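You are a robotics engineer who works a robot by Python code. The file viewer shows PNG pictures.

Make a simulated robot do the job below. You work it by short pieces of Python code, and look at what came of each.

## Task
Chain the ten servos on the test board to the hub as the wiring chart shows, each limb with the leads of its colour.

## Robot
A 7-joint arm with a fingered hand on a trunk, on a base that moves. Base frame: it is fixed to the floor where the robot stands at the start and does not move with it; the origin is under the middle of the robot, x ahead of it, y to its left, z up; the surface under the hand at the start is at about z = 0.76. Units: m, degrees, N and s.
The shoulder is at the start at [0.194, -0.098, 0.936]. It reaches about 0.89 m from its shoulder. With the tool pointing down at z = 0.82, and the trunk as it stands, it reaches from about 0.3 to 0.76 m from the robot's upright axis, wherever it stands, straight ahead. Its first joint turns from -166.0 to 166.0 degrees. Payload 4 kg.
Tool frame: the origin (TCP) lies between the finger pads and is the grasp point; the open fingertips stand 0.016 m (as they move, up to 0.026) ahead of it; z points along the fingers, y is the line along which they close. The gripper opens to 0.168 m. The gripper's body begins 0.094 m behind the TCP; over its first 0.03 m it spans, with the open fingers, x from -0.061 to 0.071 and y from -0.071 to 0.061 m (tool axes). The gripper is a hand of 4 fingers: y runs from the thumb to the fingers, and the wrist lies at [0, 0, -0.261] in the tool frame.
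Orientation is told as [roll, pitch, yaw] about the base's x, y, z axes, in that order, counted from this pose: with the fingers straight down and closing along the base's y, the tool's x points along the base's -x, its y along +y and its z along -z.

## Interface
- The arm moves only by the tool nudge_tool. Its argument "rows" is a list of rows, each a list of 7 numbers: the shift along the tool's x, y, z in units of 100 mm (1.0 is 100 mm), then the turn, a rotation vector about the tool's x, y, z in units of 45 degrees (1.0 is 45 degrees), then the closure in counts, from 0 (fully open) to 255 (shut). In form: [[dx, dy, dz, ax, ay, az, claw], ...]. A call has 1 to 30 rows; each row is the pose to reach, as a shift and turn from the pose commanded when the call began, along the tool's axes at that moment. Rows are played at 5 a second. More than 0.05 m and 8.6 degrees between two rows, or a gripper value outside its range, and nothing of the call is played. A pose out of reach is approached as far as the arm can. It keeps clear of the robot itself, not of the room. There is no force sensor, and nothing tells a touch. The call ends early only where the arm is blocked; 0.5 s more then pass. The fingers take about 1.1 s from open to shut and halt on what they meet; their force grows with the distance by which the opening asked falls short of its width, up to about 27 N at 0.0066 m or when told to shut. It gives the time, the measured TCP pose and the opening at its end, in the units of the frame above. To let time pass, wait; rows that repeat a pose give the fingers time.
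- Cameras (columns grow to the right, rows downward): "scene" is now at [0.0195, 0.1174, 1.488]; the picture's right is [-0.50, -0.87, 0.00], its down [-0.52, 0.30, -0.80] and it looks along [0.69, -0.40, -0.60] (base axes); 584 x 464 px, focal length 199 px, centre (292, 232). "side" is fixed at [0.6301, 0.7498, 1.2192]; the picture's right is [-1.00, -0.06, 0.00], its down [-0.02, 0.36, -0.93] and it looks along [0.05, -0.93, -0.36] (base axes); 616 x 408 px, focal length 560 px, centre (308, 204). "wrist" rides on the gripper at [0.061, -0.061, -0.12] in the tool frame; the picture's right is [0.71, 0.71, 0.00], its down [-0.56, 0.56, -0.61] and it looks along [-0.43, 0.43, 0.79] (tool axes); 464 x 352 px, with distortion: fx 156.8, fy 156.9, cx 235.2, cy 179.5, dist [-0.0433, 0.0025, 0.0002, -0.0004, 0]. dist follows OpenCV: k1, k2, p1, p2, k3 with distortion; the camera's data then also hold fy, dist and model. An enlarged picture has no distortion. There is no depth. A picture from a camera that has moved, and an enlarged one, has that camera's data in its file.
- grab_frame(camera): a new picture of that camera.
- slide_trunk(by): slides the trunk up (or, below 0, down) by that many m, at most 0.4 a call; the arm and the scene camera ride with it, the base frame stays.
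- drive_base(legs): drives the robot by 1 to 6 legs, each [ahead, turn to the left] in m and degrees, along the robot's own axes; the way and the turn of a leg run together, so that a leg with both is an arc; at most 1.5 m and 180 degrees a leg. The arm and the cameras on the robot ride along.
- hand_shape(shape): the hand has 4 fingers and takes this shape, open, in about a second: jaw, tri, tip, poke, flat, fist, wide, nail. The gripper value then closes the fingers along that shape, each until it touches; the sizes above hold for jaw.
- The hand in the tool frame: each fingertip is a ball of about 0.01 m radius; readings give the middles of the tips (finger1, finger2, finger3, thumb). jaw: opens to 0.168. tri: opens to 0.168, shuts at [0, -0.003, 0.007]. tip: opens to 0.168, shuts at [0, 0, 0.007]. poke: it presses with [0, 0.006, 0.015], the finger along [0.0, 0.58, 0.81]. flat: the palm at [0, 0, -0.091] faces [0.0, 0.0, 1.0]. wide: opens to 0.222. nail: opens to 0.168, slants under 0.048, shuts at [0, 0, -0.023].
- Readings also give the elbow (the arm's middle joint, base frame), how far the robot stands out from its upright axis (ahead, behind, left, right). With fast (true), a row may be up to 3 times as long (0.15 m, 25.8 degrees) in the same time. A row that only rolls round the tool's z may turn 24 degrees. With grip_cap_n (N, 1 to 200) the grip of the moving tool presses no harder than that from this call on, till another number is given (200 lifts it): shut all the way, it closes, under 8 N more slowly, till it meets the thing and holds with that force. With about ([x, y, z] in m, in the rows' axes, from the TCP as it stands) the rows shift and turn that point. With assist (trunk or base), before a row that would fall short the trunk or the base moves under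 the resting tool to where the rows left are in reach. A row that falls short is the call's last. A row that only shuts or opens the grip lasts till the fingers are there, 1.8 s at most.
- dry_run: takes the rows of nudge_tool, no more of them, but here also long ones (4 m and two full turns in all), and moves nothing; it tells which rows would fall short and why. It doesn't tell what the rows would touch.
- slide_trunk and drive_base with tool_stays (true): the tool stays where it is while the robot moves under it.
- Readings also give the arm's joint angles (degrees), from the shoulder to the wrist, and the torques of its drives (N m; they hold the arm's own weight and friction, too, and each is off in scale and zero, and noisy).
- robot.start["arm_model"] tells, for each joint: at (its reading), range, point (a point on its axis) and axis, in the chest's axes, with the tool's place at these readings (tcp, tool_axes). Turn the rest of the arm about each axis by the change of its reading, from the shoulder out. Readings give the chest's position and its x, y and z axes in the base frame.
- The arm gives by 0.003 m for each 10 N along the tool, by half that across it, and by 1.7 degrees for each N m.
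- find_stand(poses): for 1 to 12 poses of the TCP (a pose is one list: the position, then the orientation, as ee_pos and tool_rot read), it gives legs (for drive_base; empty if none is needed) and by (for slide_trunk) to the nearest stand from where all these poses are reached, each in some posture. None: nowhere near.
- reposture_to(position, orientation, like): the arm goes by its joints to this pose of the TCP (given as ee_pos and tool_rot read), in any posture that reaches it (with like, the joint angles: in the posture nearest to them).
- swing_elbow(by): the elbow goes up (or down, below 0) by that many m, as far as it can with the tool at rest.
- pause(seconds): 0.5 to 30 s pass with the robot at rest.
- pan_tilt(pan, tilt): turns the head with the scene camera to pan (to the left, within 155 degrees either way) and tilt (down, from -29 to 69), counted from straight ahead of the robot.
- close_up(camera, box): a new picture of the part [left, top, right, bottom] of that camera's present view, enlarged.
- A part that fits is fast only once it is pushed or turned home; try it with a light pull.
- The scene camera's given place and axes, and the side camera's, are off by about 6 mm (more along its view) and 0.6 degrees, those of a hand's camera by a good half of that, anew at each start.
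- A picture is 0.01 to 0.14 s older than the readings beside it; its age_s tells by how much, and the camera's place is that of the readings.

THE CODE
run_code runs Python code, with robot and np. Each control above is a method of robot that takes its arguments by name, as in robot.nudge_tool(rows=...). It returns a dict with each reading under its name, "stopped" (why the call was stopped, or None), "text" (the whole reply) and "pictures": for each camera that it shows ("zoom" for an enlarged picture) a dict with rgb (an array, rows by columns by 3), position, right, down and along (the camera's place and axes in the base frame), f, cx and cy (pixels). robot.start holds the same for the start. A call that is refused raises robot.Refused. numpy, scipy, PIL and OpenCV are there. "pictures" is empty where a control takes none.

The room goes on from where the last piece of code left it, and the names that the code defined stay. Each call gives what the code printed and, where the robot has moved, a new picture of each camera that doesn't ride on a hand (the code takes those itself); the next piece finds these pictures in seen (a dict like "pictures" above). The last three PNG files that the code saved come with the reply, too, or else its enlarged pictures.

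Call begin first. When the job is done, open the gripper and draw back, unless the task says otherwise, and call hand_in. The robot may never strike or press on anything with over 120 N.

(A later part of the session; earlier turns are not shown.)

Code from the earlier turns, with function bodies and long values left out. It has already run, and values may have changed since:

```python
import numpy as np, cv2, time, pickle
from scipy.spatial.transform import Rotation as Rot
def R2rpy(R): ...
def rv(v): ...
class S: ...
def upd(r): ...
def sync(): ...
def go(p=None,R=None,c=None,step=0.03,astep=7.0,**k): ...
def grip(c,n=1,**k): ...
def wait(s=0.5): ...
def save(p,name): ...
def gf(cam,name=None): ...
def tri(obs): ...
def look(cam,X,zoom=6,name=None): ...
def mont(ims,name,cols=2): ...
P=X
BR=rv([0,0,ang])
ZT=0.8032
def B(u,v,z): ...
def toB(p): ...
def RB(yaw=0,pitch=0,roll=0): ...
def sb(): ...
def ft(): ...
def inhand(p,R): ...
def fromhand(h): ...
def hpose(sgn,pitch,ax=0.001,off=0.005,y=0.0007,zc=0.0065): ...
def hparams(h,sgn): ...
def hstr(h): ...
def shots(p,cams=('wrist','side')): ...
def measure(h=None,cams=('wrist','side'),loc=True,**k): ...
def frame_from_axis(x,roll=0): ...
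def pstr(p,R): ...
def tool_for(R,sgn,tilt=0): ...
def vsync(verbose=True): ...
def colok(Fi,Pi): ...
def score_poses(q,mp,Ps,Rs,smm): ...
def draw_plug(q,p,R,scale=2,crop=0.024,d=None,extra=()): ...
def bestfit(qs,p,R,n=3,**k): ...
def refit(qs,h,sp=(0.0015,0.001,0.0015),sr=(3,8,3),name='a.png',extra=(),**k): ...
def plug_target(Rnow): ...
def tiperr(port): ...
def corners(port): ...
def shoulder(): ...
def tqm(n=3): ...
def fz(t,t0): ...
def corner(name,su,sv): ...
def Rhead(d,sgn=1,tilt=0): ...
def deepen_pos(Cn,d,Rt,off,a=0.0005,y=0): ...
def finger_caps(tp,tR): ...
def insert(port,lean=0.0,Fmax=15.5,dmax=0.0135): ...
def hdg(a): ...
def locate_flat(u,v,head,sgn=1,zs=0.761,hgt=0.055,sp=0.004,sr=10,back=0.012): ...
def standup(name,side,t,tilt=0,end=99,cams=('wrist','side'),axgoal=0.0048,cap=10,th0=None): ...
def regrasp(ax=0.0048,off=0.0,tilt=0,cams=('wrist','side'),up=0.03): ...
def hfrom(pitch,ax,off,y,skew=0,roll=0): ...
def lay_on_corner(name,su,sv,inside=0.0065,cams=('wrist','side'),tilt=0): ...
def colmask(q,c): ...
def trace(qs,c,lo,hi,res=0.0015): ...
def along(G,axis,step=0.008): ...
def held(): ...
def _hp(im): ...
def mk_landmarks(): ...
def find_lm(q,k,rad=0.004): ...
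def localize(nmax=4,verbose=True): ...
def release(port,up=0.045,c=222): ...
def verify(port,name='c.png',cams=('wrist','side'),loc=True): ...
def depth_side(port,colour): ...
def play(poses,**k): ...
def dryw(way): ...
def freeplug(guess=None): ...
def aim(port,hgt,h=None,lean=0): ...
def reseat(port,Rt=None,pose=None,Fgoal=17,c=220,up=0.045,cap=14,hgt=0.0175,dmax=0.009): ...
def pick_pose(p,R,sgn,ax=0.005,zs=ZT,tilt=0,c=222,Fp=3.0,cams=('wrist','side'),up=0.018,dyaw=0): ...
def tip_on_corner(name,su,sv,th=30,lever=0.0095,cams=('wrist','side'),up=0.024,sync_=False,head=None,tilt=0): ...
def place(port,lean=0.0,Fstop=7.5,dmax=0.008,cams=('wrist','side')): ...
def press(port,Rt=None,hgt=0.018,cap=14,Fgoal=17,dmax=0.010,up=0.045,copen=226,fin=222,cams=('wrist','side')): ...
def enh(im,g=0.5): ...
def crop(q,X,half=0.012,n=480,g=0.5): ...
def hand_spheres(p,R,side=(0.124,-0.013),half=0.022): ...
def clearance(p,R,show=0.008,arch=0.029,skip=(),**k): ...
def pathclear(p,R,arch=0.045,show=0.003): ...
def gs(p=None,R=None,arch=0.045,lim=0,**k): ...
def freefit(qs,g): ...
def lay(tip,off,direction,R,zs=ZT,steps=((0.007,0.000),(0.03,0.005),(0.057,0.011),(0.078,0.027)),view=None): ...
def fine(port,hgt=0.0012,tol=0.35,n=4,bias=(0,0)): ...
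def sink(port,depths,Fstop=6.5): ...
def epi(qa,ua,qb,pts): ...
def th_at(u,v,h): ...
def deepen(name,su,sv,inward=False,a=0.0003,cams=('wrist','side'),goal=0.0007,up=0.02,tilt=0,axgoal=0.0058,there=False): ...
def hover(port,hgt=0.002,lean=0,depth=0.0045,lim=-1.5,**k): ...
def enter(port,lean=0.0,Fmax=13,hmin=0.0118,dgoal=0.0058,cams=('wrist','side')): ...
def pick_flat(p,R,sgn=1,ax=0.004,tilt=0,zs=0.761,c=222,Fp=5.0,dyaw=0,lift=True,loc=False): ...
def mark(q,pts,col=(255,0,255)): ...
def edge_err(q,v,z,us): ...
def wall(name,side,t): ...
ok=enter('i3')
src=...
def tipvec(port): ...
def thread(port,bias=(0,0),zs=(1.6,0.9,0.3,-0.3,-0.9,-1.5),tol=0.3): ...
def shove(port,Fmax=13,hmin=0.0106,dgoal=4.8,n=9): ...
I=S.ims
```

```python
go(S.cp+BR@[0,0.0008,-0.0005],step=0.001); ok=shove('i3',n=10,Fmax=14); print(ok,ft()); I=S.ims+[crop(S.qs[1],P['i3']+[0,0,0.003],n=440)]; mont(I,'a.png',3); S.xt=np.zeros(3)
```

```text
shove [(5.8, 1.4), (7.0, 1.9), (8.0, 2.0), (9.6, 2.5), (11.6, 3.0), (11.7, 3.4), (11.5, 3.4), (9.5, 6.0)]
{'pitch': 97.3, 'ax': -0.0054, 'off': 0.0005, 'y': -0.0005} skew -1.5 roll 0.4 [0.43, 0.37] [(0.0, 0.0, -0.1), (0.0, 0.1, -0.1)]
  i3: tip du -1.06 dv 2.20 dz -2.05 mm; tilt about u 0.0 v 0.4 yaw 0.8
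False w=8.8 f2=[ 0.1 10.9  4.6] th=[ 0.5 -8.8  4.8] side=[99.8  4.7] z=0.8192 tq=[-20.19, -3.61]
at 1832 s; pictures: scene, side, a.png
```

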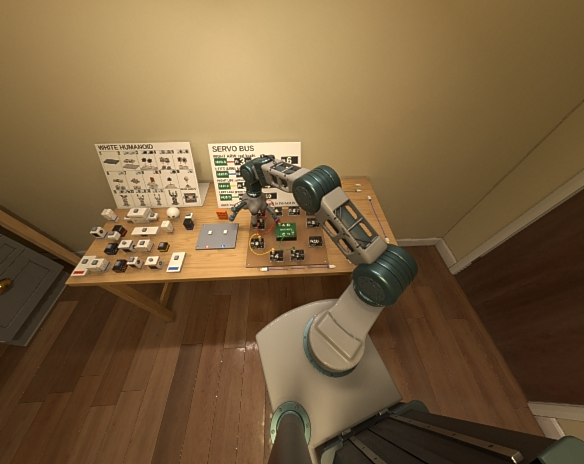

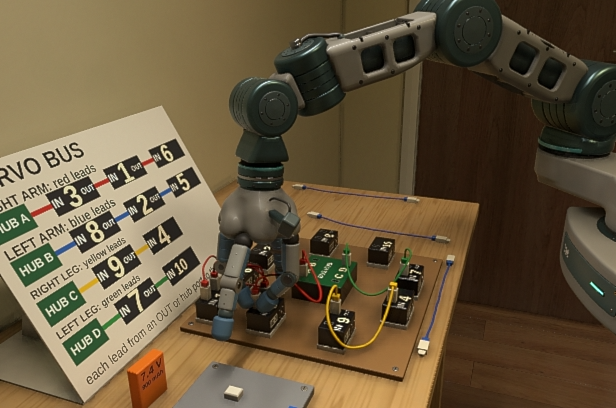

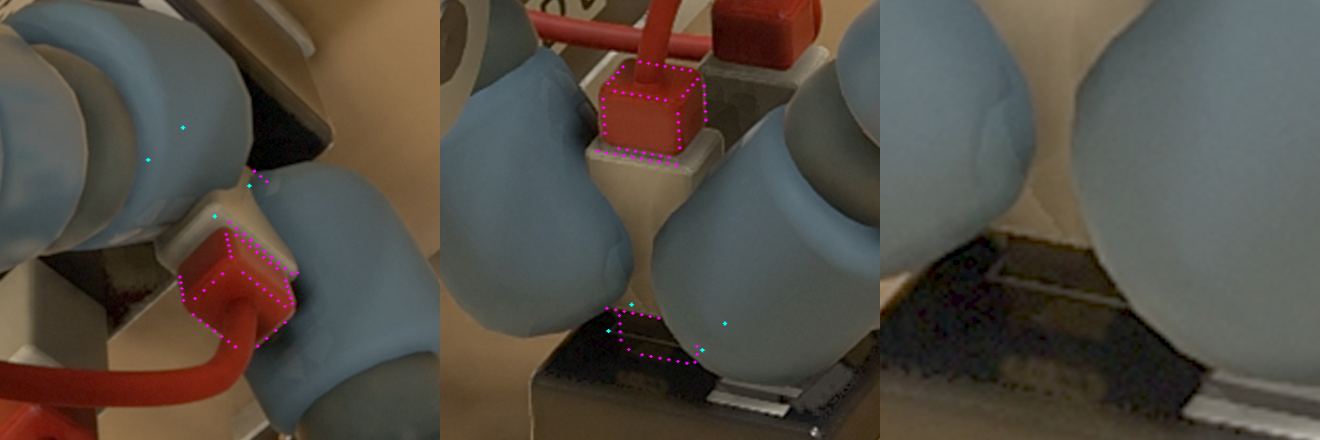

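```python
go(S.cp+[0,0,0.003],step=0.001); print(fz(tqm(1),S.t0)); pl=S.pl; grip(231); wait(0.5); print(ft()); vsync(False)
qs=shots(pl[0]); p,R,sc=bestfit(qs,*pl,n=3,sp=(0.001,0.001,0.0015),sr=(3,8,4)); S.pl=(p,R); print(sc); tiperr('i3')
mont([draw_plug(q,p,R,extra=corners('i3')) for q in qs]+[crop(qs[1],P['i3']+[0,0,0.003],n=440)],'a.png',3)
```

```text
4.1
w=15.4 f2=[ 0.2 18.4  6.8] th=[ -0.2 -15.7   6. ] side=[123.9 -11.8] z=0.8206 tq=[-20.02, -3.23]
[0.43, 0.39]
  i3: tip du 0.30 dv 1.20 dz -2.66 mm; tilt about u 0.4 v -4.9 yaw 4.0
at 1835 s; pictures: scene, side, a.png
```

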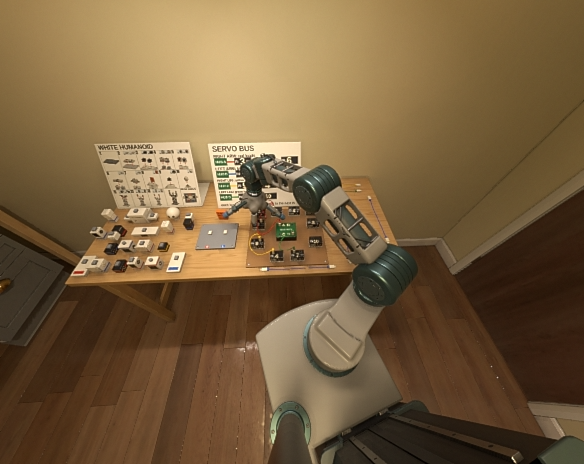

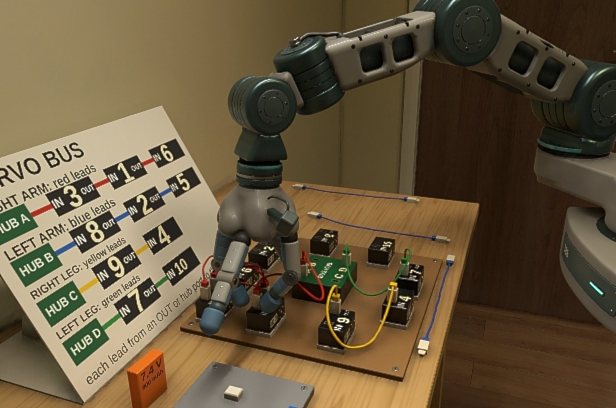

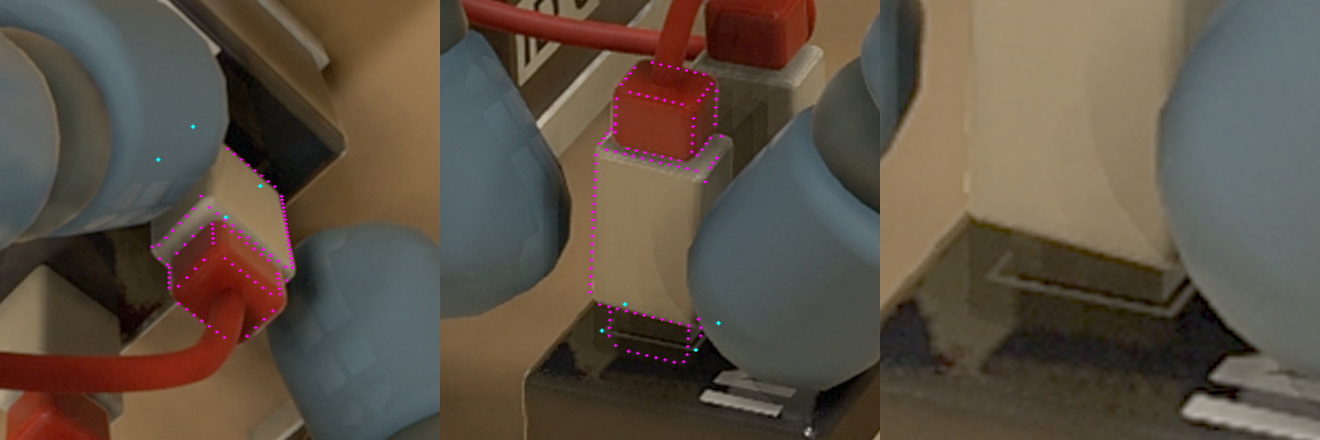

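```python
s=open('lib33.py').read(); s=s[s.index('def press'):].replace("cams=('wrist','side')):","cams=('wrist','side'),duv=(0,0)):").replace("g=P[port]+[0,0,hgt]","g=P[port]+BR@[duv[0],duv[1],hgt]"); open('lib42.py','w').write(s); exec(s)
print(press('i3',RB(-90),hgt=0.0195,dmax=0.014,copen=228,duv=(-0.0003,0.0008))); sb()
```

```text
w=8.6 f2=[-0.5 15.4  7.4] th=[  0.2 -10.6   5.3] side=[110.9  -1.8] z=0.8269 tq=[-26.37, -5.4]
press [(4.5, 0.5), (8.6, 1.8), (9.8, 1.9), (11.5, 2.3), (13.2, 1.2), (10.6, 4.3), (10.9, 4.2), (10.6, 4.5), (13.7, 6.7), (13.9, 6.7), (16.1, 7.0), (18.9, 6.3)]
verify [0.37, 0.38]  i3: tip du -0.13 dv 1.13 dz -6.74 mm; tilt about u 0.4 v -0.7 yaw 0.1
True
t 1859.6 B [0.0508 0.1416 0.8611] cmdB [0.0518 0.1397 0.8642] rotB [  0.3  -0.7 -90.5] w 0.0217 q [54.0, -80.6, 53.8, 54.6, 2.4, 71.8, 42.1]
at 1860 s; pictures: scene, side, c.png
```

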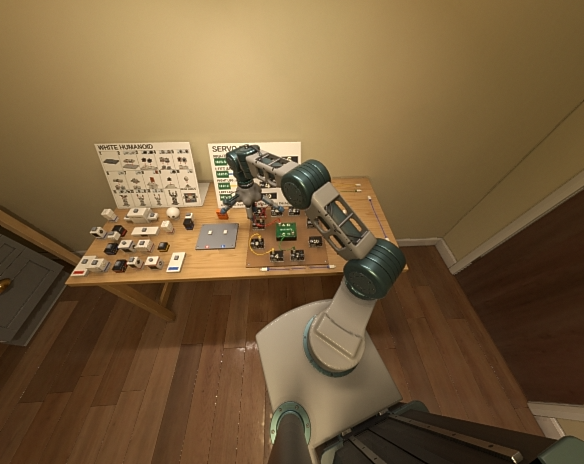

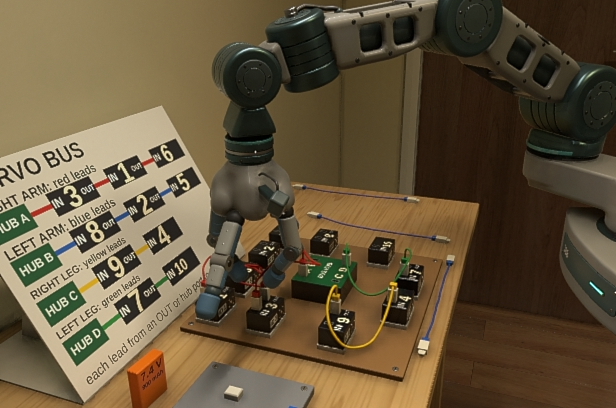

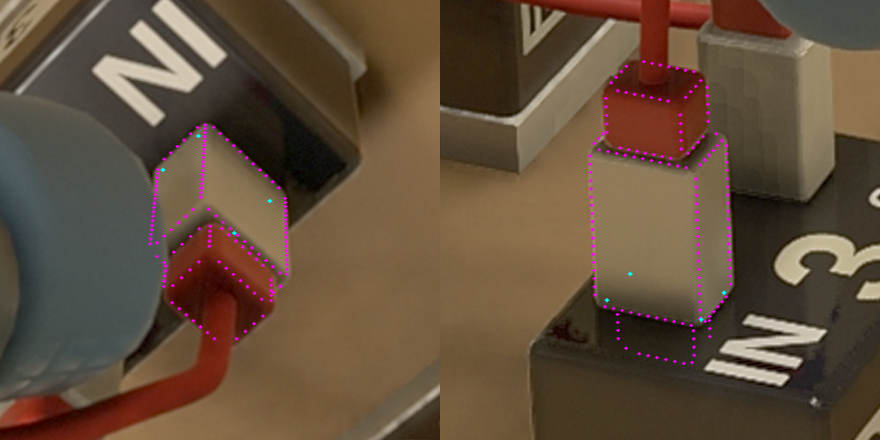

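```python
go(S.cp+[0,0,0.08],step=0.01); gs(B(-0.02,-0.1,0.96),RB(-45),step=0.025); print(S.r['chest position'],S.last['text'].split('trunk travel left')[1][:40]); sb()
dz=1.0789-S.r['chest position'][2]
if dz>0.01: upd(robot.slide_trunk(by=dz,tool_stays=True)); wait(0.5); sync()
Rt=RB(-10); upd(robot.reposture_to(position=list(B(-0.06,-0.2,0.96)),orientation=list(R2rpy(Rt)),like=[45,-45,10,115,0,55,-60])); wait(0.5); sync(); sb()
print(dryw([(B(0.2,-0.25,0.85),RB(-66)),(B(0.21,-0.25,0.777),RB(-66))]))
S.colour='blue'; S.blue=True
q=look('scene',B(0.05,-0.3,0.76),4); s=look('side',B(0.05,-0.3,0.76),2.5); mont([q,s],'a.png')
```

```text
[0.1195, -0.001, 1.0461]  (down, up): [-0.537, 0.053]
robot x, y,
t 1864.4 B [-0.0235 -0.0971  0.9614] cmdB [-0.02 -0.1   0.96] rotB [ -0.1  -1.  -45.6] w 0.0217 q [87.0, -95.3, 21.3, 86.9, 3.2, 71.5, -22.0]
t 1869.0 B [-0.0598 -0.1998  0.963 ] cmdB [-0.0598 -0.1998  0.963 ] rotB [  0.1  -0.1 -10.1] w 0.0217 q [104.1, -98.1, 21.9, 98.7, 0.0, 59.3, -68.5]
every row is in reach
at 1869 s; pictures: scene, side, a.png
```

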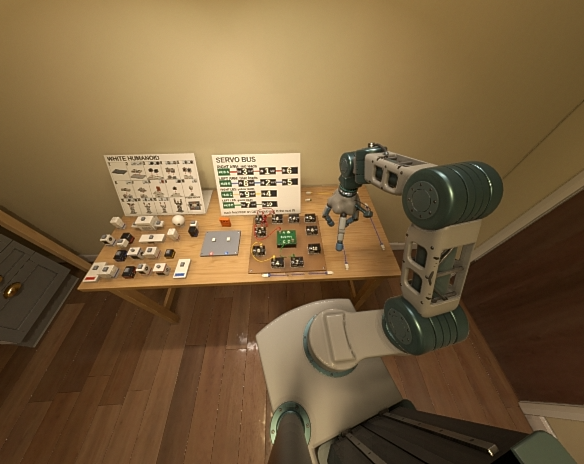

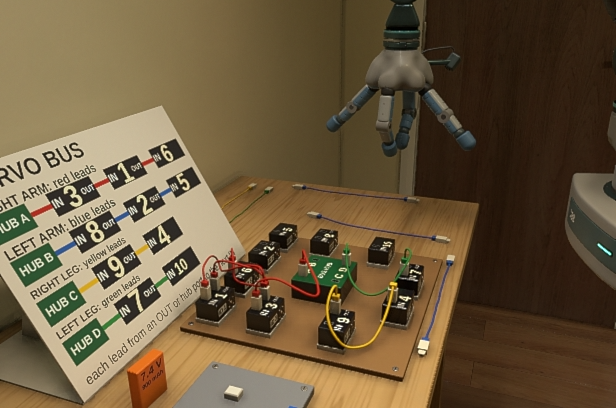

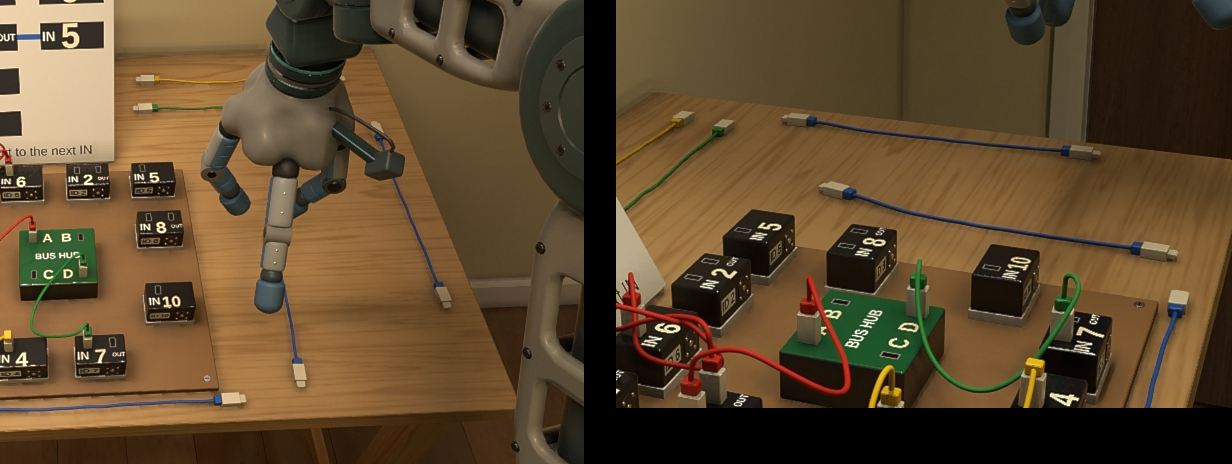

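```python
import os, glob
print(os.getcwd())
fs=sorted(glob.glob('/workdir/runs/start0/lib*.py'),key=lambda s:int(''.join(c for c in os.path.basename(s) if c.isdigit()) or 0))
import ast
defs={}
for f in fs:
    src=open(f).read()
    try: t=ast.parse(src)
    except Exception as e: print(f,e); continue
    for n in t.body:
        if isinstance(n,ast.FunctionDef):
            defs[n.name]=(os.path.basename(f),ast.get_source_segment(src,n))
print(len(defs))
print([(k,v[0],len(v[1])) for k,v in defs.items()])
print(vars(S).keys())
```

```text
/workdir/runs/start0
120
[('rpy2R', 'lib.py', 72), ('R2rpy', 'lib.py', 73), ('rv', 'lib.py', 76), ('upd', 'lib.py', 142), ('st', 'lib.py', 151), ('sync', 'lib.py', 44), ('mkrows', 'lib.py', 479), ('torow', 'lib.py', 137), ('play', 'lib27.py', 590), ('go', 'lib.py', 238), ('rel', 'lib.py', 53), ('dry', 'lib.py', 124), ('grip', 'lib.py', 90), ('wait', 'lib.py', 51), ('shape', 'lib.py', 62), ('save', 'lib.py', 83), ('tag', 'lib3.py', 200), ('cu', 'lib.py', 160), ('gf', 'lib.py', 122), ('cammat', 'lib.py', 71), ('proj', 'lib.py', 293), ('ray', 'lib.py', 329), ('onz', 'lib.py', 60), ('tri', 'lib.py', 233), ('look', 'lib.py', 189), ('mont', 'lib.py', 357), ('tiles', 'lib2.py', 400), ('ortho', 'lib2.py', 918), ('fixcam', 'lib6.py', 463), ('rect_t', 'lib3.py', 185), ('find_port', 'lib3.py', 636), ('zoomat', 'lib3.py', 175), ('B', 'lib4.py', 44), ('toB', 'lib4.py', 38), ('RB', 'lib4.py', 87), ('angerr', 'lib4.py', 74), ('goc', 'lib4.py', 627), ('sb', 'lib4.py', 144), ('frustum', 'lib5.py', 437), ('plug_parts', 'lib5.py', 326), ('edge_samples', 'lib5.py', 1205), ('samp_pts', 'lib5.py', 233), ('feat', 'lib5.py', 217), ('fingermask', 'lib5.py', 353), ('search', 'lib6.py', 616), ('fit_plug', 'lib5.py', 1333), ('draw_plug', 'lib10.py', 633), ('_wc',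 'lib6.py', 331), ('toolfromcam', 'lib6.py', 75), ('visible_w', 'lib6.py', 225), ('localize', 'lib24.py', 1853), ('classes', 'lib6.py', 408), ('finger_caps', 'lib15.py', 649), ('occluded', 'lib6.py', 291), ('hpose', 'lib6.py', 350), ('hparams', 'lib6.py', 236), ('hstr', 'lib6.py', 129), ('shots', 'lib6.py', 171), ('refit', 'lib10.py', 334), ('measure', 'lib6.py', 159), ('frame_from_axis', 'lib7.py', 149), ('pstr', 'lib7.py', 218), ('fit_clicks', 'lib7.py', 451), ('tool_for', 'lib8.py', 317), ('hand_spheres', 'lib34.py', 817), ('clearance', 'lib34.py', 1151), ('vsync', 'lib8.py', 167), ('arc_pos', 'lib9.py', 516), ('hidden_self', 'lib10.py', 428), ('model_pts', 'lib10.py', 1242), ('feats', 'lib10.py', 369), ('samp', 'lib10.py', 186), ('pcam', 'lib10.py', 103), ('colok', 'lib10.py', 539), ('score_poses', 'lib10.py', 787), ('fit2', 'lib10.py', 1252), ('bestfit', 'lib10.py', 316), ('plug_target', 'lib11.py', 119), ('aim', 'lib28.py', 417), ('tiperr', 'lib11.py', 234), ('corners', 'lib11.py', 90), ('shoulder', 'lib11.py', 189), ('tqm', 'lib11.py', 97), ('fz', 'lib11.py', 177), ('pick_flat', 'lib38.py', 1714), ('corner', 'lib13.py', 134), ('Rhead', 'lib13.py', 87), ('deepen_pos', 'lib13.py', 212), ('wall', 'lib39.py', 364), ('hover', 'lib37.py', 640), ('insert', 'lib16.py', 877), ('release', 'lib25.py', 482), ('hdg', 'lib17.py', 79), ('locate_flat', 'lib17.py', 656), ('held', 'lib17.py', 114), ('deepen', 'lib36.py', 1356), ('standup', 'lib40.py', 1661), ('tip_on_corner', 'lib32.py', 1046), ('regrasp', 'lib19.py', 550), ('lay_on_corner', 'lib20.py', 838), ('colmask', 'lib21.py', 279), ('trace', 'lib21.py', 466), ('along', 'lib21.py', 243), ('_hp', 'lib24.py', 125), ('mk_landmarks', 'lib24.py', 575), ('find_lm', 'lib24.py', 448), ('verify', 'lib25.py', 445), ('reseat', 'lib30.py',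 1022), ('dryw', 'lib27.py', 124), ('press', 'lib42.py', 850), ('pick_pose', 'lib31.py', 1569), ('place', 'lib33.py', 865), ('pathclear', 'lib34.py', 297), ('gs', 'lib34.py', 315), ('fine', 'lib35.py', 296), ('sink', 'lib35.py', 571), ('enter', 'lib37.py', 1067), ('tipvec', 'lib41.py', 79), ('thread', 'lib41.py', 917), ('shove', 'lib41.py', 630)]
dict_keys(['__module__', '__firstlineno__', '__static_attributes__', '__dict__', '__weakref__', '__doc__', 'c', 'r', 'p', 'R', 'cp', 'cR', 'scene0', 'side0', 'cal', 'pa', 'pb', 'byaw', 'views', 'dims', 'fitcov', 'qs', 'ims', 'corr', 'used', 'blue', 'sgn', 'lsig', 'h', 'pl', 'colour', 'spread', 'ins', 'scene1', 'q', 'lobs', 'last', 'fq', 'xt', 'I0', 'bat', 't0', 'depth', 'g'])
at 1869 s; pictures: none, as the robot has not moved
```

```python
a=look('scene',B(0.05,-0.2,0.77),2); b=look('side',B(0.0,-0.05,0.8),2.2); c=gf('wrist')
save(enh(a['rgb'],0.8),'a.png'); save(enh(b['rgb'],0.8),'b.png'); save(enh(c['rgb'],0.8),'c.png'); sb()
```

```text
t 1869.0 B [-0.0598 -0.1998  0.963 ] cmdB [-0.0598 -0.1998  0.963 ] rotB [  0.1  -0.1 -10.1] w 0.0217 q [104.1, -98.1, 21.9, 98.7, 0.0, 59.3, -68.5]
at 1869 s; pictures: a.png, b.png, c.png
```

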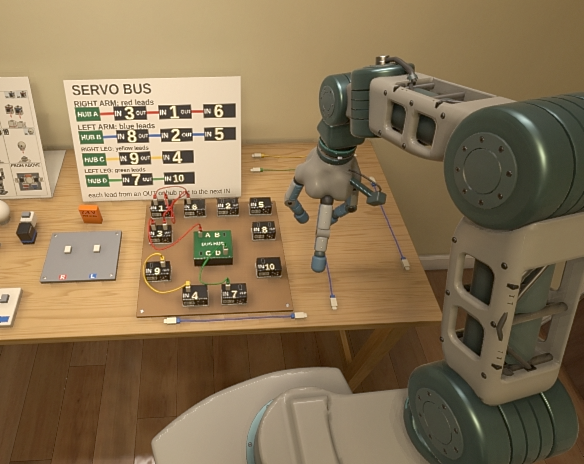

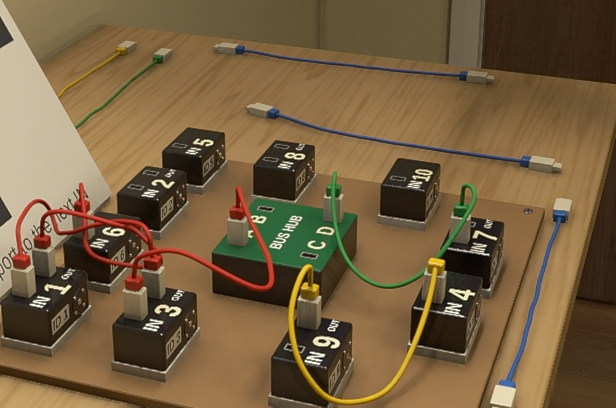

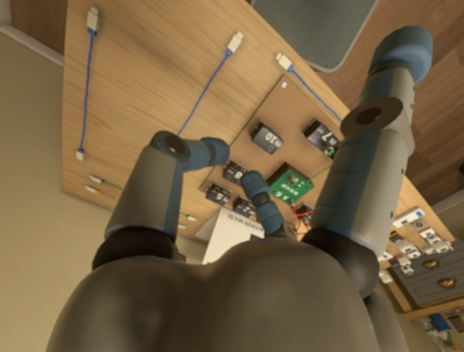

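```python
S.colour='blue'; S.blue=True; S.xt=np.zeros(3)
p,R=locate_flat(-0.142,-0.262,172,1,0.761,0.055,sp=0.005); sb()
```

```text
found B [-0.1442 -0.2603  0.765 ] heading 175.6 down 0.1 roll 0.0 wide [-0.077 -0.997  0.   ] [0.42] [(0.0, 0.0, -0.0), (0.0, 0.0, -0.0)]
t 1875.8 B [-0.1323 -0.254   0.8157] cmdB [-0.1325 -0.2549  0.816 ] rotB [ 0.1 -0.1 -7.8] w 0.0281 q [115.9, -102.1, 33.8, 116.1, -0.1, 30.1, -78.5]
at 1876 s; pictures: scene, side, a.png
```

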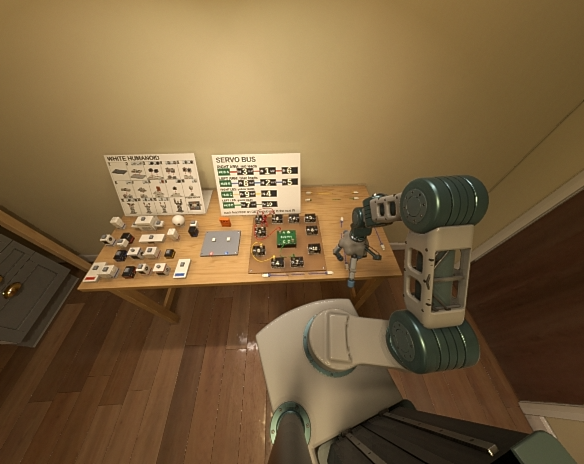

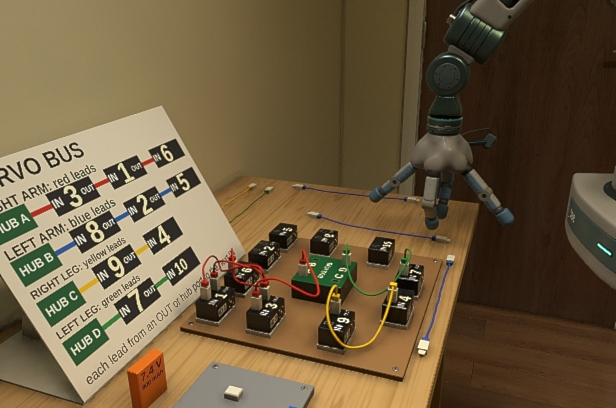

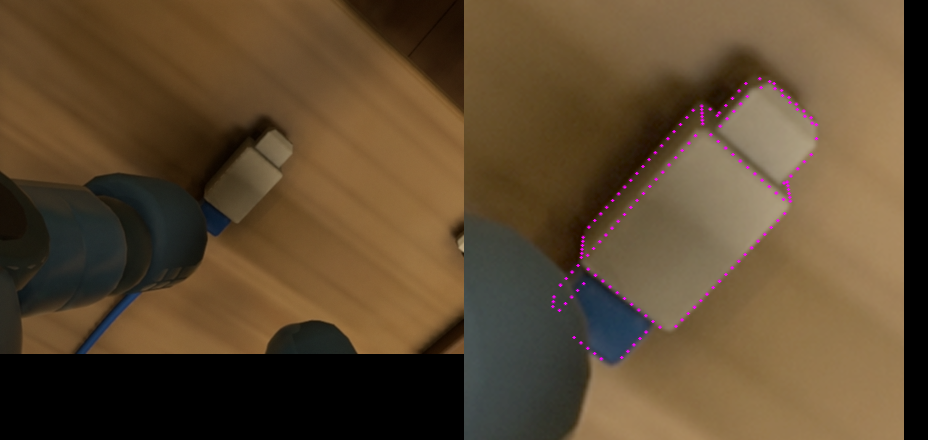

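```python
ok=pick_flat(p,R,1,ax=0.0035,zs=0.761,Fp=7); print(ok); sb()
```

```text
{}
seen B [-0.1439 -0.2595  0.765 ] heading 176.3 down 0.2 roll 0.2 wide [-0.064 -0.998  0.004] [0.48] [(0.0, 0.0, -0.0)]
down -0.0034 9.7 w=21.4 f2=[-0.5 20.4  7.7] th=[ -0.2 -19.7   7.2] side=[124.  -12.2] z=0.7786 tq=[-13.6, -2.4]
w=9.6 f2=[ 0.3 14.9  5.8] th=[  1.2 -13.7   6.8] side=[117.9  -8.2] z=0.7776 tq=[-14.59, -2.07]
w=9.7 f2=[ 0.3 14.9  5.8] th=[  1.2 -13.7   6.8] side=[111.6  -3.2] z=0.7931 tq=[-17.5, -3.16]
{'pitch': 0.2, 'ax': 0.0055, 'off': 0.0059, 'y': 0.0005} skew 1.0 roll 1.4 [0.43] [(0.0, 0.0, -0.0)]
True
t 1888.4 B [-0.1397 -0.2599  0.7936] cmdB [-0.1404 -0.2597  0.7921] rotB [-0.  -0.  -3.5] w 0.0097 q [115.1, -100.6, 36.7, 117.8, 0.1, 25.5, -83.8]
at 1888 s; pictures: scene, side, a.png
```

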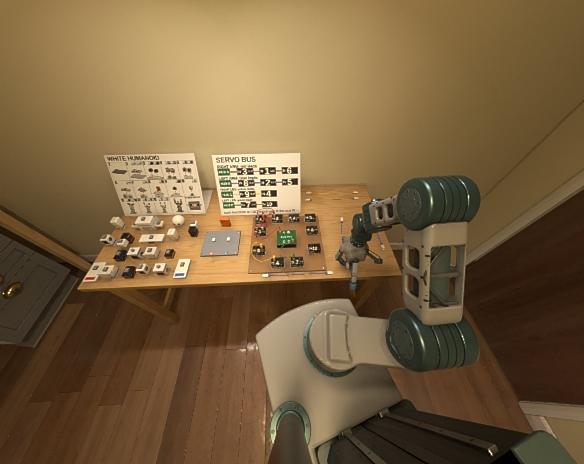

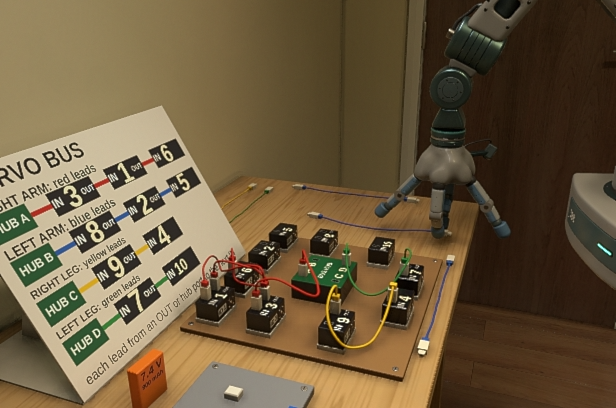

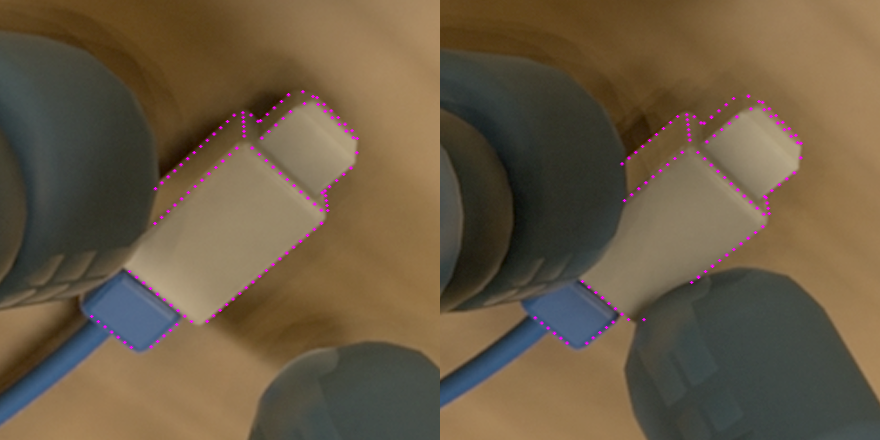

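```python
for (u,v,z,yw) in [(-0.128,-0.245,0.805,-15),(-0.118,-0.215,0.836,-28),(-0.10,-0.14,0.838,-42),(-0.0786,-0.0983,0.836,-45)]:
    gs(B(u,v,z),RB(yw),step=0.004,astep=3,arch=0.032); held()
print(ft())
deepen('10',-1,1); sb()
```

```text
Traceback (most recent call last):
  File "code213", line 2, in <module>
    gs(B(u,v,z),RB(yw),step=0.004,astep=3,arch=0.032); held()
                                                       ~~~~^^
  File "code95", line 4, in held
    if f[1,1]-f[3,1]<0.0168: raise RuntimeError('plug lost '+ft())
                             ^^^^^^^^^^^^^^^^^^^^^^^^^^^^^^^^^^^^^
RuntimeError: plug lost w=0.0 f2=[0.2 9.1 7. ] th=[ 0.5 -6.3  6.7] side=[122.  -11.3] z=0.8375 tq=[-19.91, -3.92]
at 1900 s; pictures: scene, side
```

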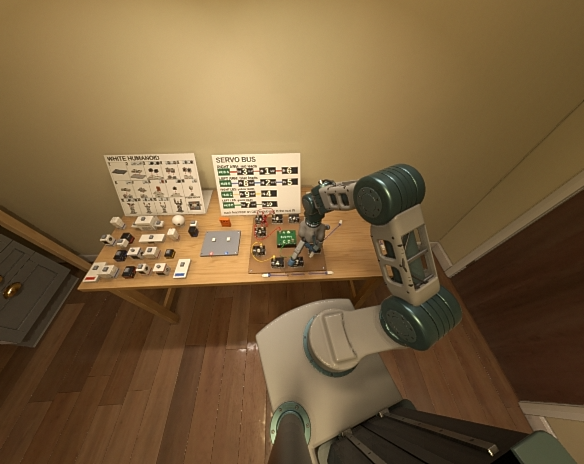

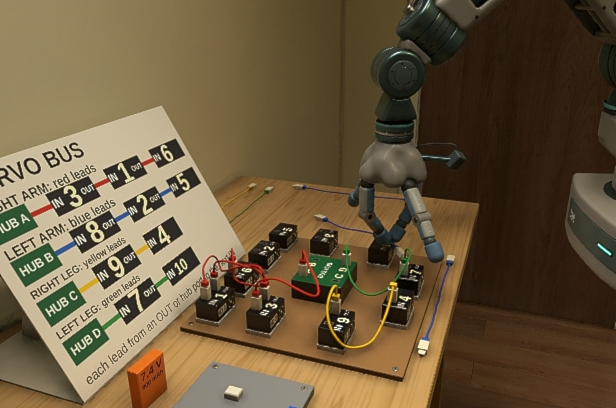

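```python
sb()
X=B(-0.08,-0.11,0.79)
a=look('side',X,6); b=look('wrist',X,2); c=look('scene',X,6); mont([enh(q['rgb'],0.7) for q in (a,b,c)],'a.png',3)
```

```text
t 1900.3 B [-0.079  -0.1004  0.8375] cmdB [-0.0786 -0.0983  0.836 ] rotB [ -0.4   0.1 -44.8] w 0.0 q [99.1, -108.4, 37.6, 102.6, 0.2, 40.3, -18.7]
at 1900 s; pictures: a.png
```

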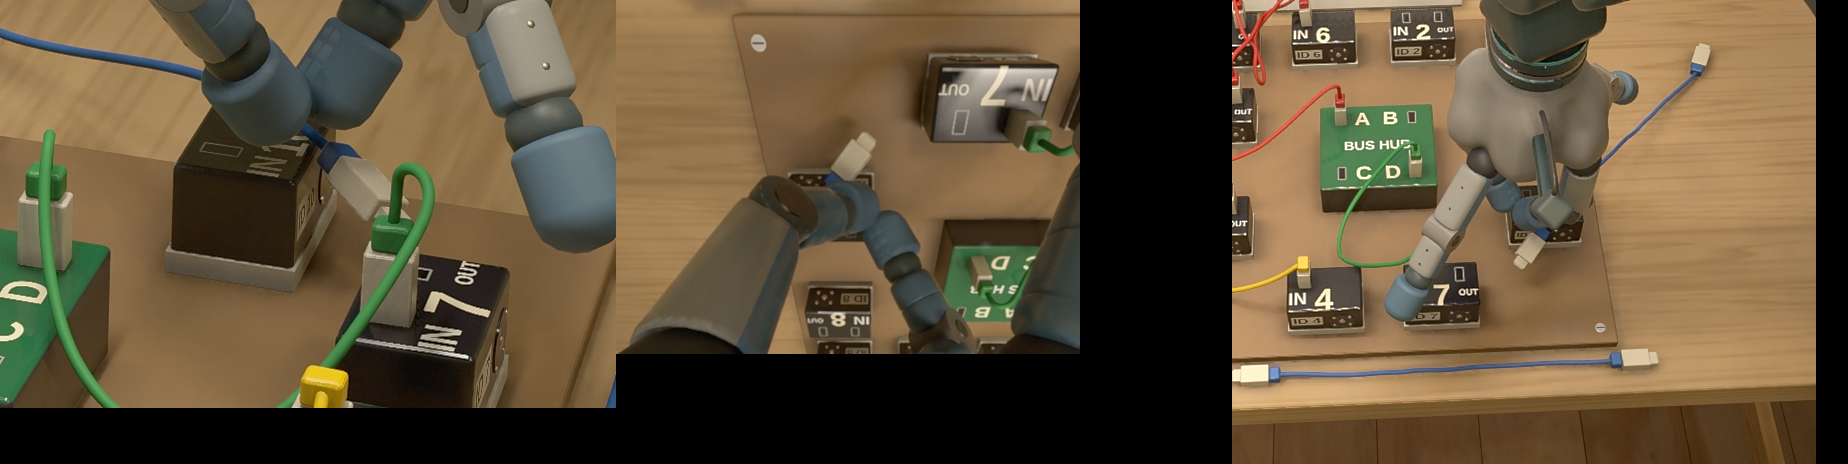

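```python
X,res=tri([(a,(356,183)),(b,(853-616,158)),(c,(1528-1232,252))]); print(toB(X),res)
grip(222,grip_cap_n=3); wait(0.5); go(B(-0.088,-0.11,0.832),RB(-35),step=0.005); wait(0.5); vsync()
Rp=frame_from_axis(hdg(150)*np.cos(0.6)+np.array([0,0,-np.sin(0.6)]))
qs=shots(X,('wrist','side','scene'))
p,R,sc=bestfit(qs,X,Rp,n=3,sp=(0.003,)*3,sr=(15,12,12)); print(pstr(p,R),sc,S.spread); S.pl=(p,R)
mont([draw_plug(q,p,R) for q in qs],'a.png',3)
```

```text
[-0.0967 -0.1083  0.7988] [0.004094020755903097, 0.0015894602103048935, 0.002702298801644745]
loc 12 d [-0.1  0.   0.2] sig [0.13 0.23 0.19] res 15.3 tcp-cmd [-0.23 -1.42  0.5 ]
B [-0.096  -0.11    0.7985] heading 139.6 down 16.2 roll -19.0 wide [-0.538 -0.777 -0.326] [0.68, 0.35, 0.5] [(0.1, 0.8, -1.7), (0.1, 0.5, -1.8)]
at 1904 s; pictures: scene, side, a.png
```

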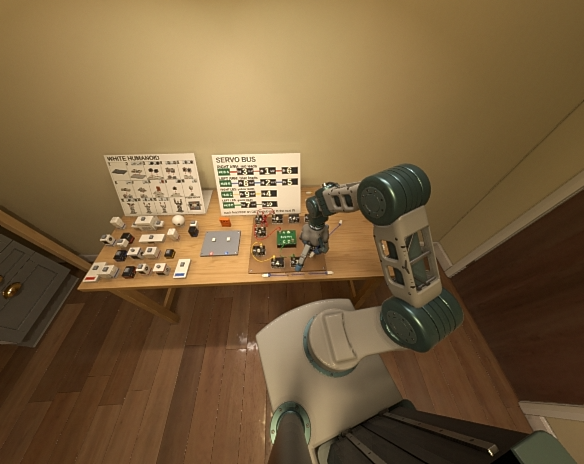

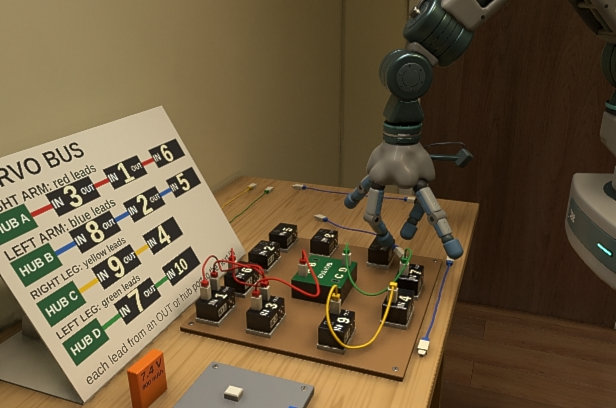

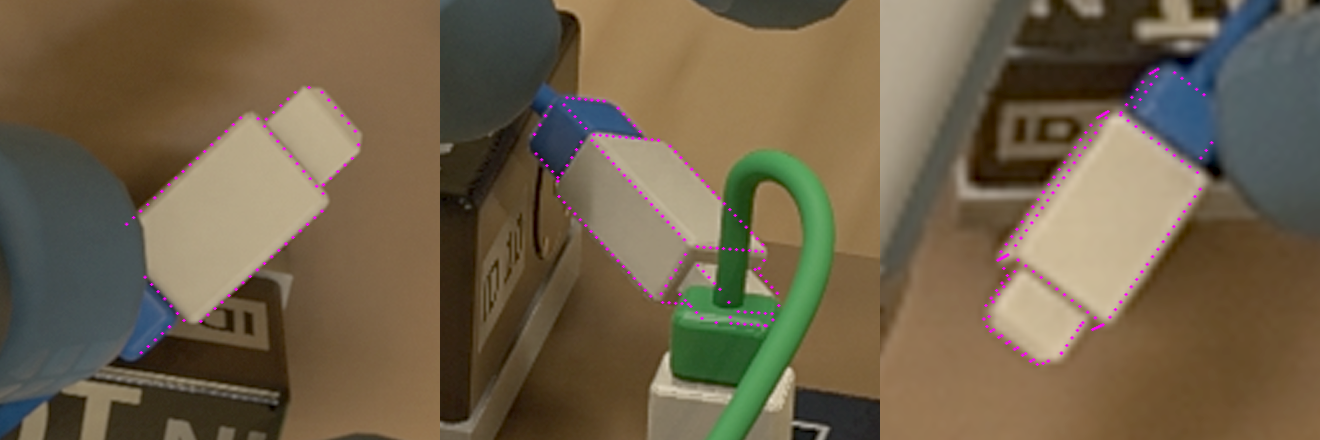

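```python
p0,R0p=S.pl
def gpose(p,R,dyaw,froll,ax,off,sh=0):
    Rf=Rhead(R[:,0]*[1,1,0],1,0); Rr=tool_for(R,1,0)
    w=Rot.from_matrix(Rr@Rf.T).as_rotvec(); Rt=rv([0,0,dyaw])@Rot.from_rotvec(w*froll).as_matrix()@Rf
    g=p-R[:,0]*ax+[0,0,off]+Rt[:,1]*sh
    return g-Rt@np.array([0,0,0.0065]),Rt
for dyaw in (0,10,15,20):
  for fr in (0.5,1):
    for ax,off in ((0.003,0.001),(0.003,0.003),(0.0015,0.002)):
        g,Rt=gpose(p0,R0p,dyaw,fr,ax,off)
        print(dyaw,fr,ax,off,R2rpy(BR.T@Rt).round(0),'mis',round(np.degrees(np.arccos(abs(Rt[:,1]@R0p[:,1])))),clearance(g,Rt,half=0.02,show=0.003),clearance(g,Rt,half=0.015,side=(0.112,-0.003),show=0.003))
```

```text
0 0.5 0.003 0.001 [ 10.   0. -38.] mis 10 {'pinch+1/s10': -5.7} {'pinch+1/s10': -4.7}
0 0.5 0.003 0.003 [ 10.   0. -38.] mis 10 {'pinch+1/s10': -5.3} {'pinch+1/s10': -3.3}
0 0.5 0.0015 0.002 [ 10.   0. -38.] mis 10 {'pinch+1/s10': -4.3} {'pinch+1/s10': -3.5}
0 1 0.003 0.001 [ 19.   0. -35.] mis 0 {'pinch+1/s10': -3.7} {'pinch+1/s10': -2.3}
0 1 0.003 0.003 [ 19.   0. -35.] mis 0 {'pinch+1/s10': -2.4} {'pinch+1/s10': -1.6}
0 1 0.0015 0.002 [ 19.   0. -35.] mis 0 {'pinch+1/s10': -2.2} {'pinch+1/s10': -1.1}
10 0.5 0.003 0.001 [ 10.   0. -28.] mis 12 {'pinch+1/s10': -2.3} {'pinch+1/s10': -2.8}
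10 0.5 0.003 0.003 [ 10.   0. -28.] mis 12 {'pinch+1/s10': -2.0} {'pinch+1/s10': -1.3}
10 0.5 0.0015 0.002 [ 10.   0. -28.] mis 12 {'pinch+1/s10': -0.8} {'pinch+1/s10': -1.4}
10 1 0.003 0.001 [ 19.   0. -25.] mis 9 {'pinch+1/s10': -0.8} {'pinch+1/s10': -0.2}
10 1 0.003 0.003 [ 19.   0. -25.] mis 9 {'pinch+1/s10': 0.2} {'pinch+1/s10': 0.4}
10 1 0.0015 0.002 [ 19.   0. -25.] mis 9 {'pinch+1/s10': 0.8} {'pinch+1/s10': 1.0}
15 0.5 0.003 0.001 [ 10.   0. -23.] mis 15 {'pinch+1/s10': -0.6} {'pinch+1/s10': -1.6}
15 0.5 0.003 0.003 [ 10.   0. -23.] mis 15 {'pinch+1/s10': -0.4} {'pinch+1/s10': -0.2}
15 0.5 0.0015 0.002 [ 10.   0. -23.] mis 15 {'pinch+1/s10': 0.9} {'pinch+1/s10': -0.1}
15 1 0.003 0.001 [ 19.   0. -20.] mis 14 {'pinch+1/s10': 0.8} {'pinch+1/s10': 1.0}
15 1 0.003 0.003 [ 19.   0. -20.] mis 14 {'pinch+1/s10': 1.6} {'pinch+1/s10': 1.5}
15 1 0.0015 0.002 [ 19.   0. -20.] mis 14 {'pinch+1/s10': 2.3} {'pinch+1/s10': 2.2}
20 0.5 0.003 0.001 [ 10.   0. -18.] mis 19 {'pinch+1/s10': 1.1} {'pinch+1/s10': -0.3}
20 0.5 0.003 0.003 [ 10.   0. -18.] mis 19 {'pinch+1/s10': 1.3} {'pinch+1/s10': 0.9}
20 0.5 0.0015 0.002 [ 10.   0. -18.] mis 19 {'pinch+1/s10': 2.6} {'pinch+1/s10': 1.2}
20 1 0.003 0.001 [ 19.   0. -15.] mis 19 {'pinch+1/s10': 2.4} {'pinch+1/s10': 2.2}
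20 1 0.003 0.003 [ 19.   0. -15.] mis 19 {} {'pinch+1/s10': 2.6}
20 1 0.0015 0.002 [ 19.   0. -15.] mis 19 {} {}
at 1904 s; pictures: none, as the robot has not moved
```

```python
g,Rt=gpose(p0,R0p,12,1,0.003,0.001); print(dryw([(g+[0,0,0.03],Rt),(g,Rt)]))
gs(g+[0,0,0.03],Rt,step=0.005,astep=4,arch=0.04); go(g+[0,0,0.014],step=0.004); wait(0.5); vsync()
qs=shots(p0,('wrist','side','scene'))
p,R,sc=bestfit(qs,p0,R0p,n=2,sp=(0.001,)*3,sr=(4,3,3)); print(pstr(p,R),sc,S.spread); S.pl=(p,R); I=[draw_plug(q,p,R) for q in qs]
g,Rt=gpose(p,R,12,1,0.003,0.001); go(g+[0,0,0.004],Rt,step=0.003); wait(0.5); vsync(False); go(g,Rt,step=0.002); wait(0.5); vsync()
qs=shots(p0,('wrist','side','scene'))
p,R,sc=bestfit(qs,p,R,n=2,sp=(0.001,)*3,sr=(4,3,3)); print(pstr(p,R),sc,S.spread); S.pl=(p,R); print(hstr(inhand(p,R)),ft())
mont(I+[draw_plug(q,p,R) for q in qs],'a.png',3)
```

```text
every row is in reach

loc 6 d [-0.9 -1.   0.4] sig [0.25 0.28 0.22] res 10.5 tcp-cmd [-0.62 -0.6   0.65]
B [-0.0959 -0.1101  0.7984] heading 139.5 down 16.1 roll -18.1 wide [-0.546 -0.778 -0.31 ] [0.48, 0.22, 0.49] [(0.0, 0.0, -0.0)]
loc 6 d [0.4 0.7 0.1] sig [0.24 0.34 0.24] res 11.6 tcp-cmd [-0.43  0.47 -1.11]
B [-0.0963 -0.1102  0.7985] heading 138.8 down 16.0 roll -18.0 wide [-0.557 -0.771 -0.31 ] [0.44, 0.22, 0.52] [(0.0, 0.1, -0.1)]
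{'pitch': 21.4, 'ax': 0.0025, 'off': -0.0003, 'y': 0.0002} skew 11.3 roll 3.8 w=22.1 f2=[ 0.1 19.2  6. ] th=[  0.2 -19.8   5.8] side=[123.7 -11.8] z=0.8053 tq=[-19.26, -3.43]
at 1910 s; pictures: scene, side, a.png
```

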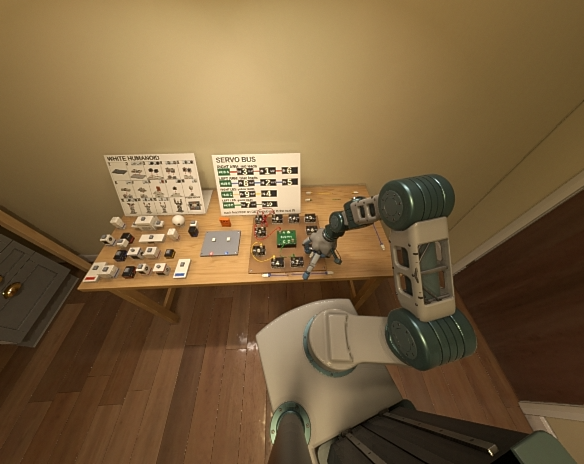

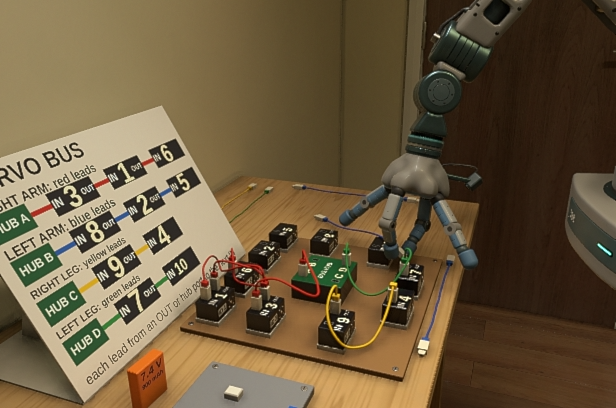

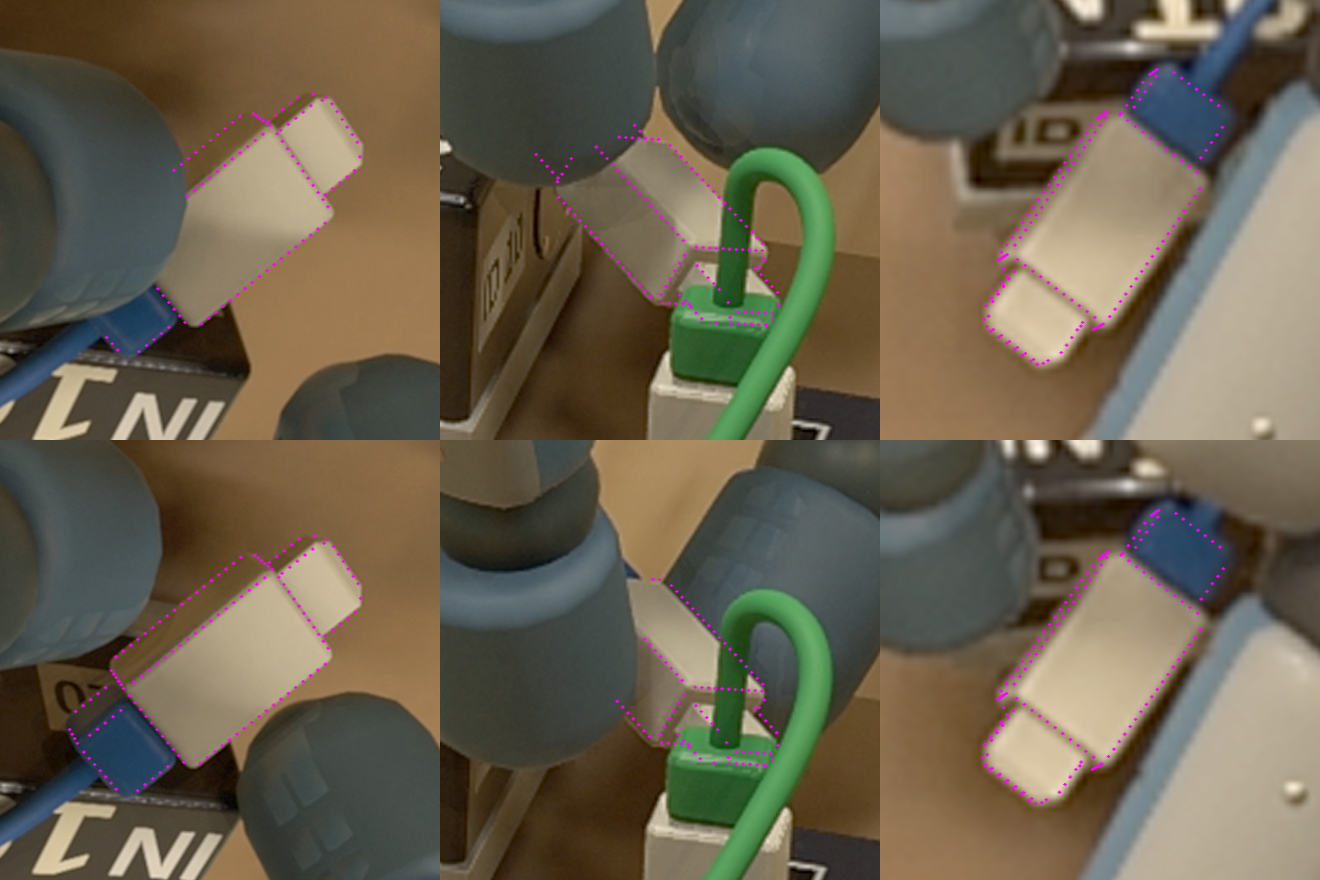

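```python
go(S.cp-R[:,0]*0.0013+[0,0,0.0004],step=0.001); wait(0.5); localize(verbose=False); h=inhand(p,R); print(hstr(h))
grip(255,grip_cap_n=3); wait(0.5); print(ft()); g=S.cp.copy()
play([(g+[0,0,d],Rt,255) for d in (0.001,0.002,0.004,0.006,0.009,0.013,0.017)]); wait(0.5); held(); print(ft())
go(B(-0.094,-0.111,0.83),RB(-36),step=0.003,astep=3); wait(0.5); held(); vsync()
hp=hparams(h,1)
measure(hpose(1,hp['pitch']-3,hp['ax'],hp['off'],0.0),loc=False,cams=('wrist','side'),sr=(8,10,8),sp=(0.0015,0.001,0.0015)); print(ft())
```

```text
{'pitch': 21.5, 'ax': 0.0036, 'off': 0.0001, 'y': -0.0004} skew 11.3 roll 3.9
w=7.3 f2=[-0.1 14.1  6.6] th=[ -0.4 -13.8   7.5] side=[114.6  -3.3] z=0.8057 tq=[-19.23, -3.88]
w=7.3 f2=[-0.1 14.1  6.6] th=[ -0.4 -13.8   7.5] side=[116.   -6.1] z=0.8250 tq=[-18.53, -3.65]
loc 8 d [ 0.4 -0.1 -0.5] sig [0.13 0.23 0.24] res 16.9 tcp-cmd [0.46 0.75 0.32]
{'pitch': 20.1, 'ax': 0.0038, 'off': -0.0001, 'y': 0.0005} skew 7.6 roll 1.5 [0.52, 0.48] [(0.0, 0.1, -0.0), (0.0, 0.0, -0.7)]
w=7.3 f2=[-0.1 14.1  6.6] th=[ -0.4 -13.8   7.5] side=[116.   -6.1] z=0.8303 tq=[-19.34, -3.87]
at 1918 s; pictures: scene, side, a.png
```

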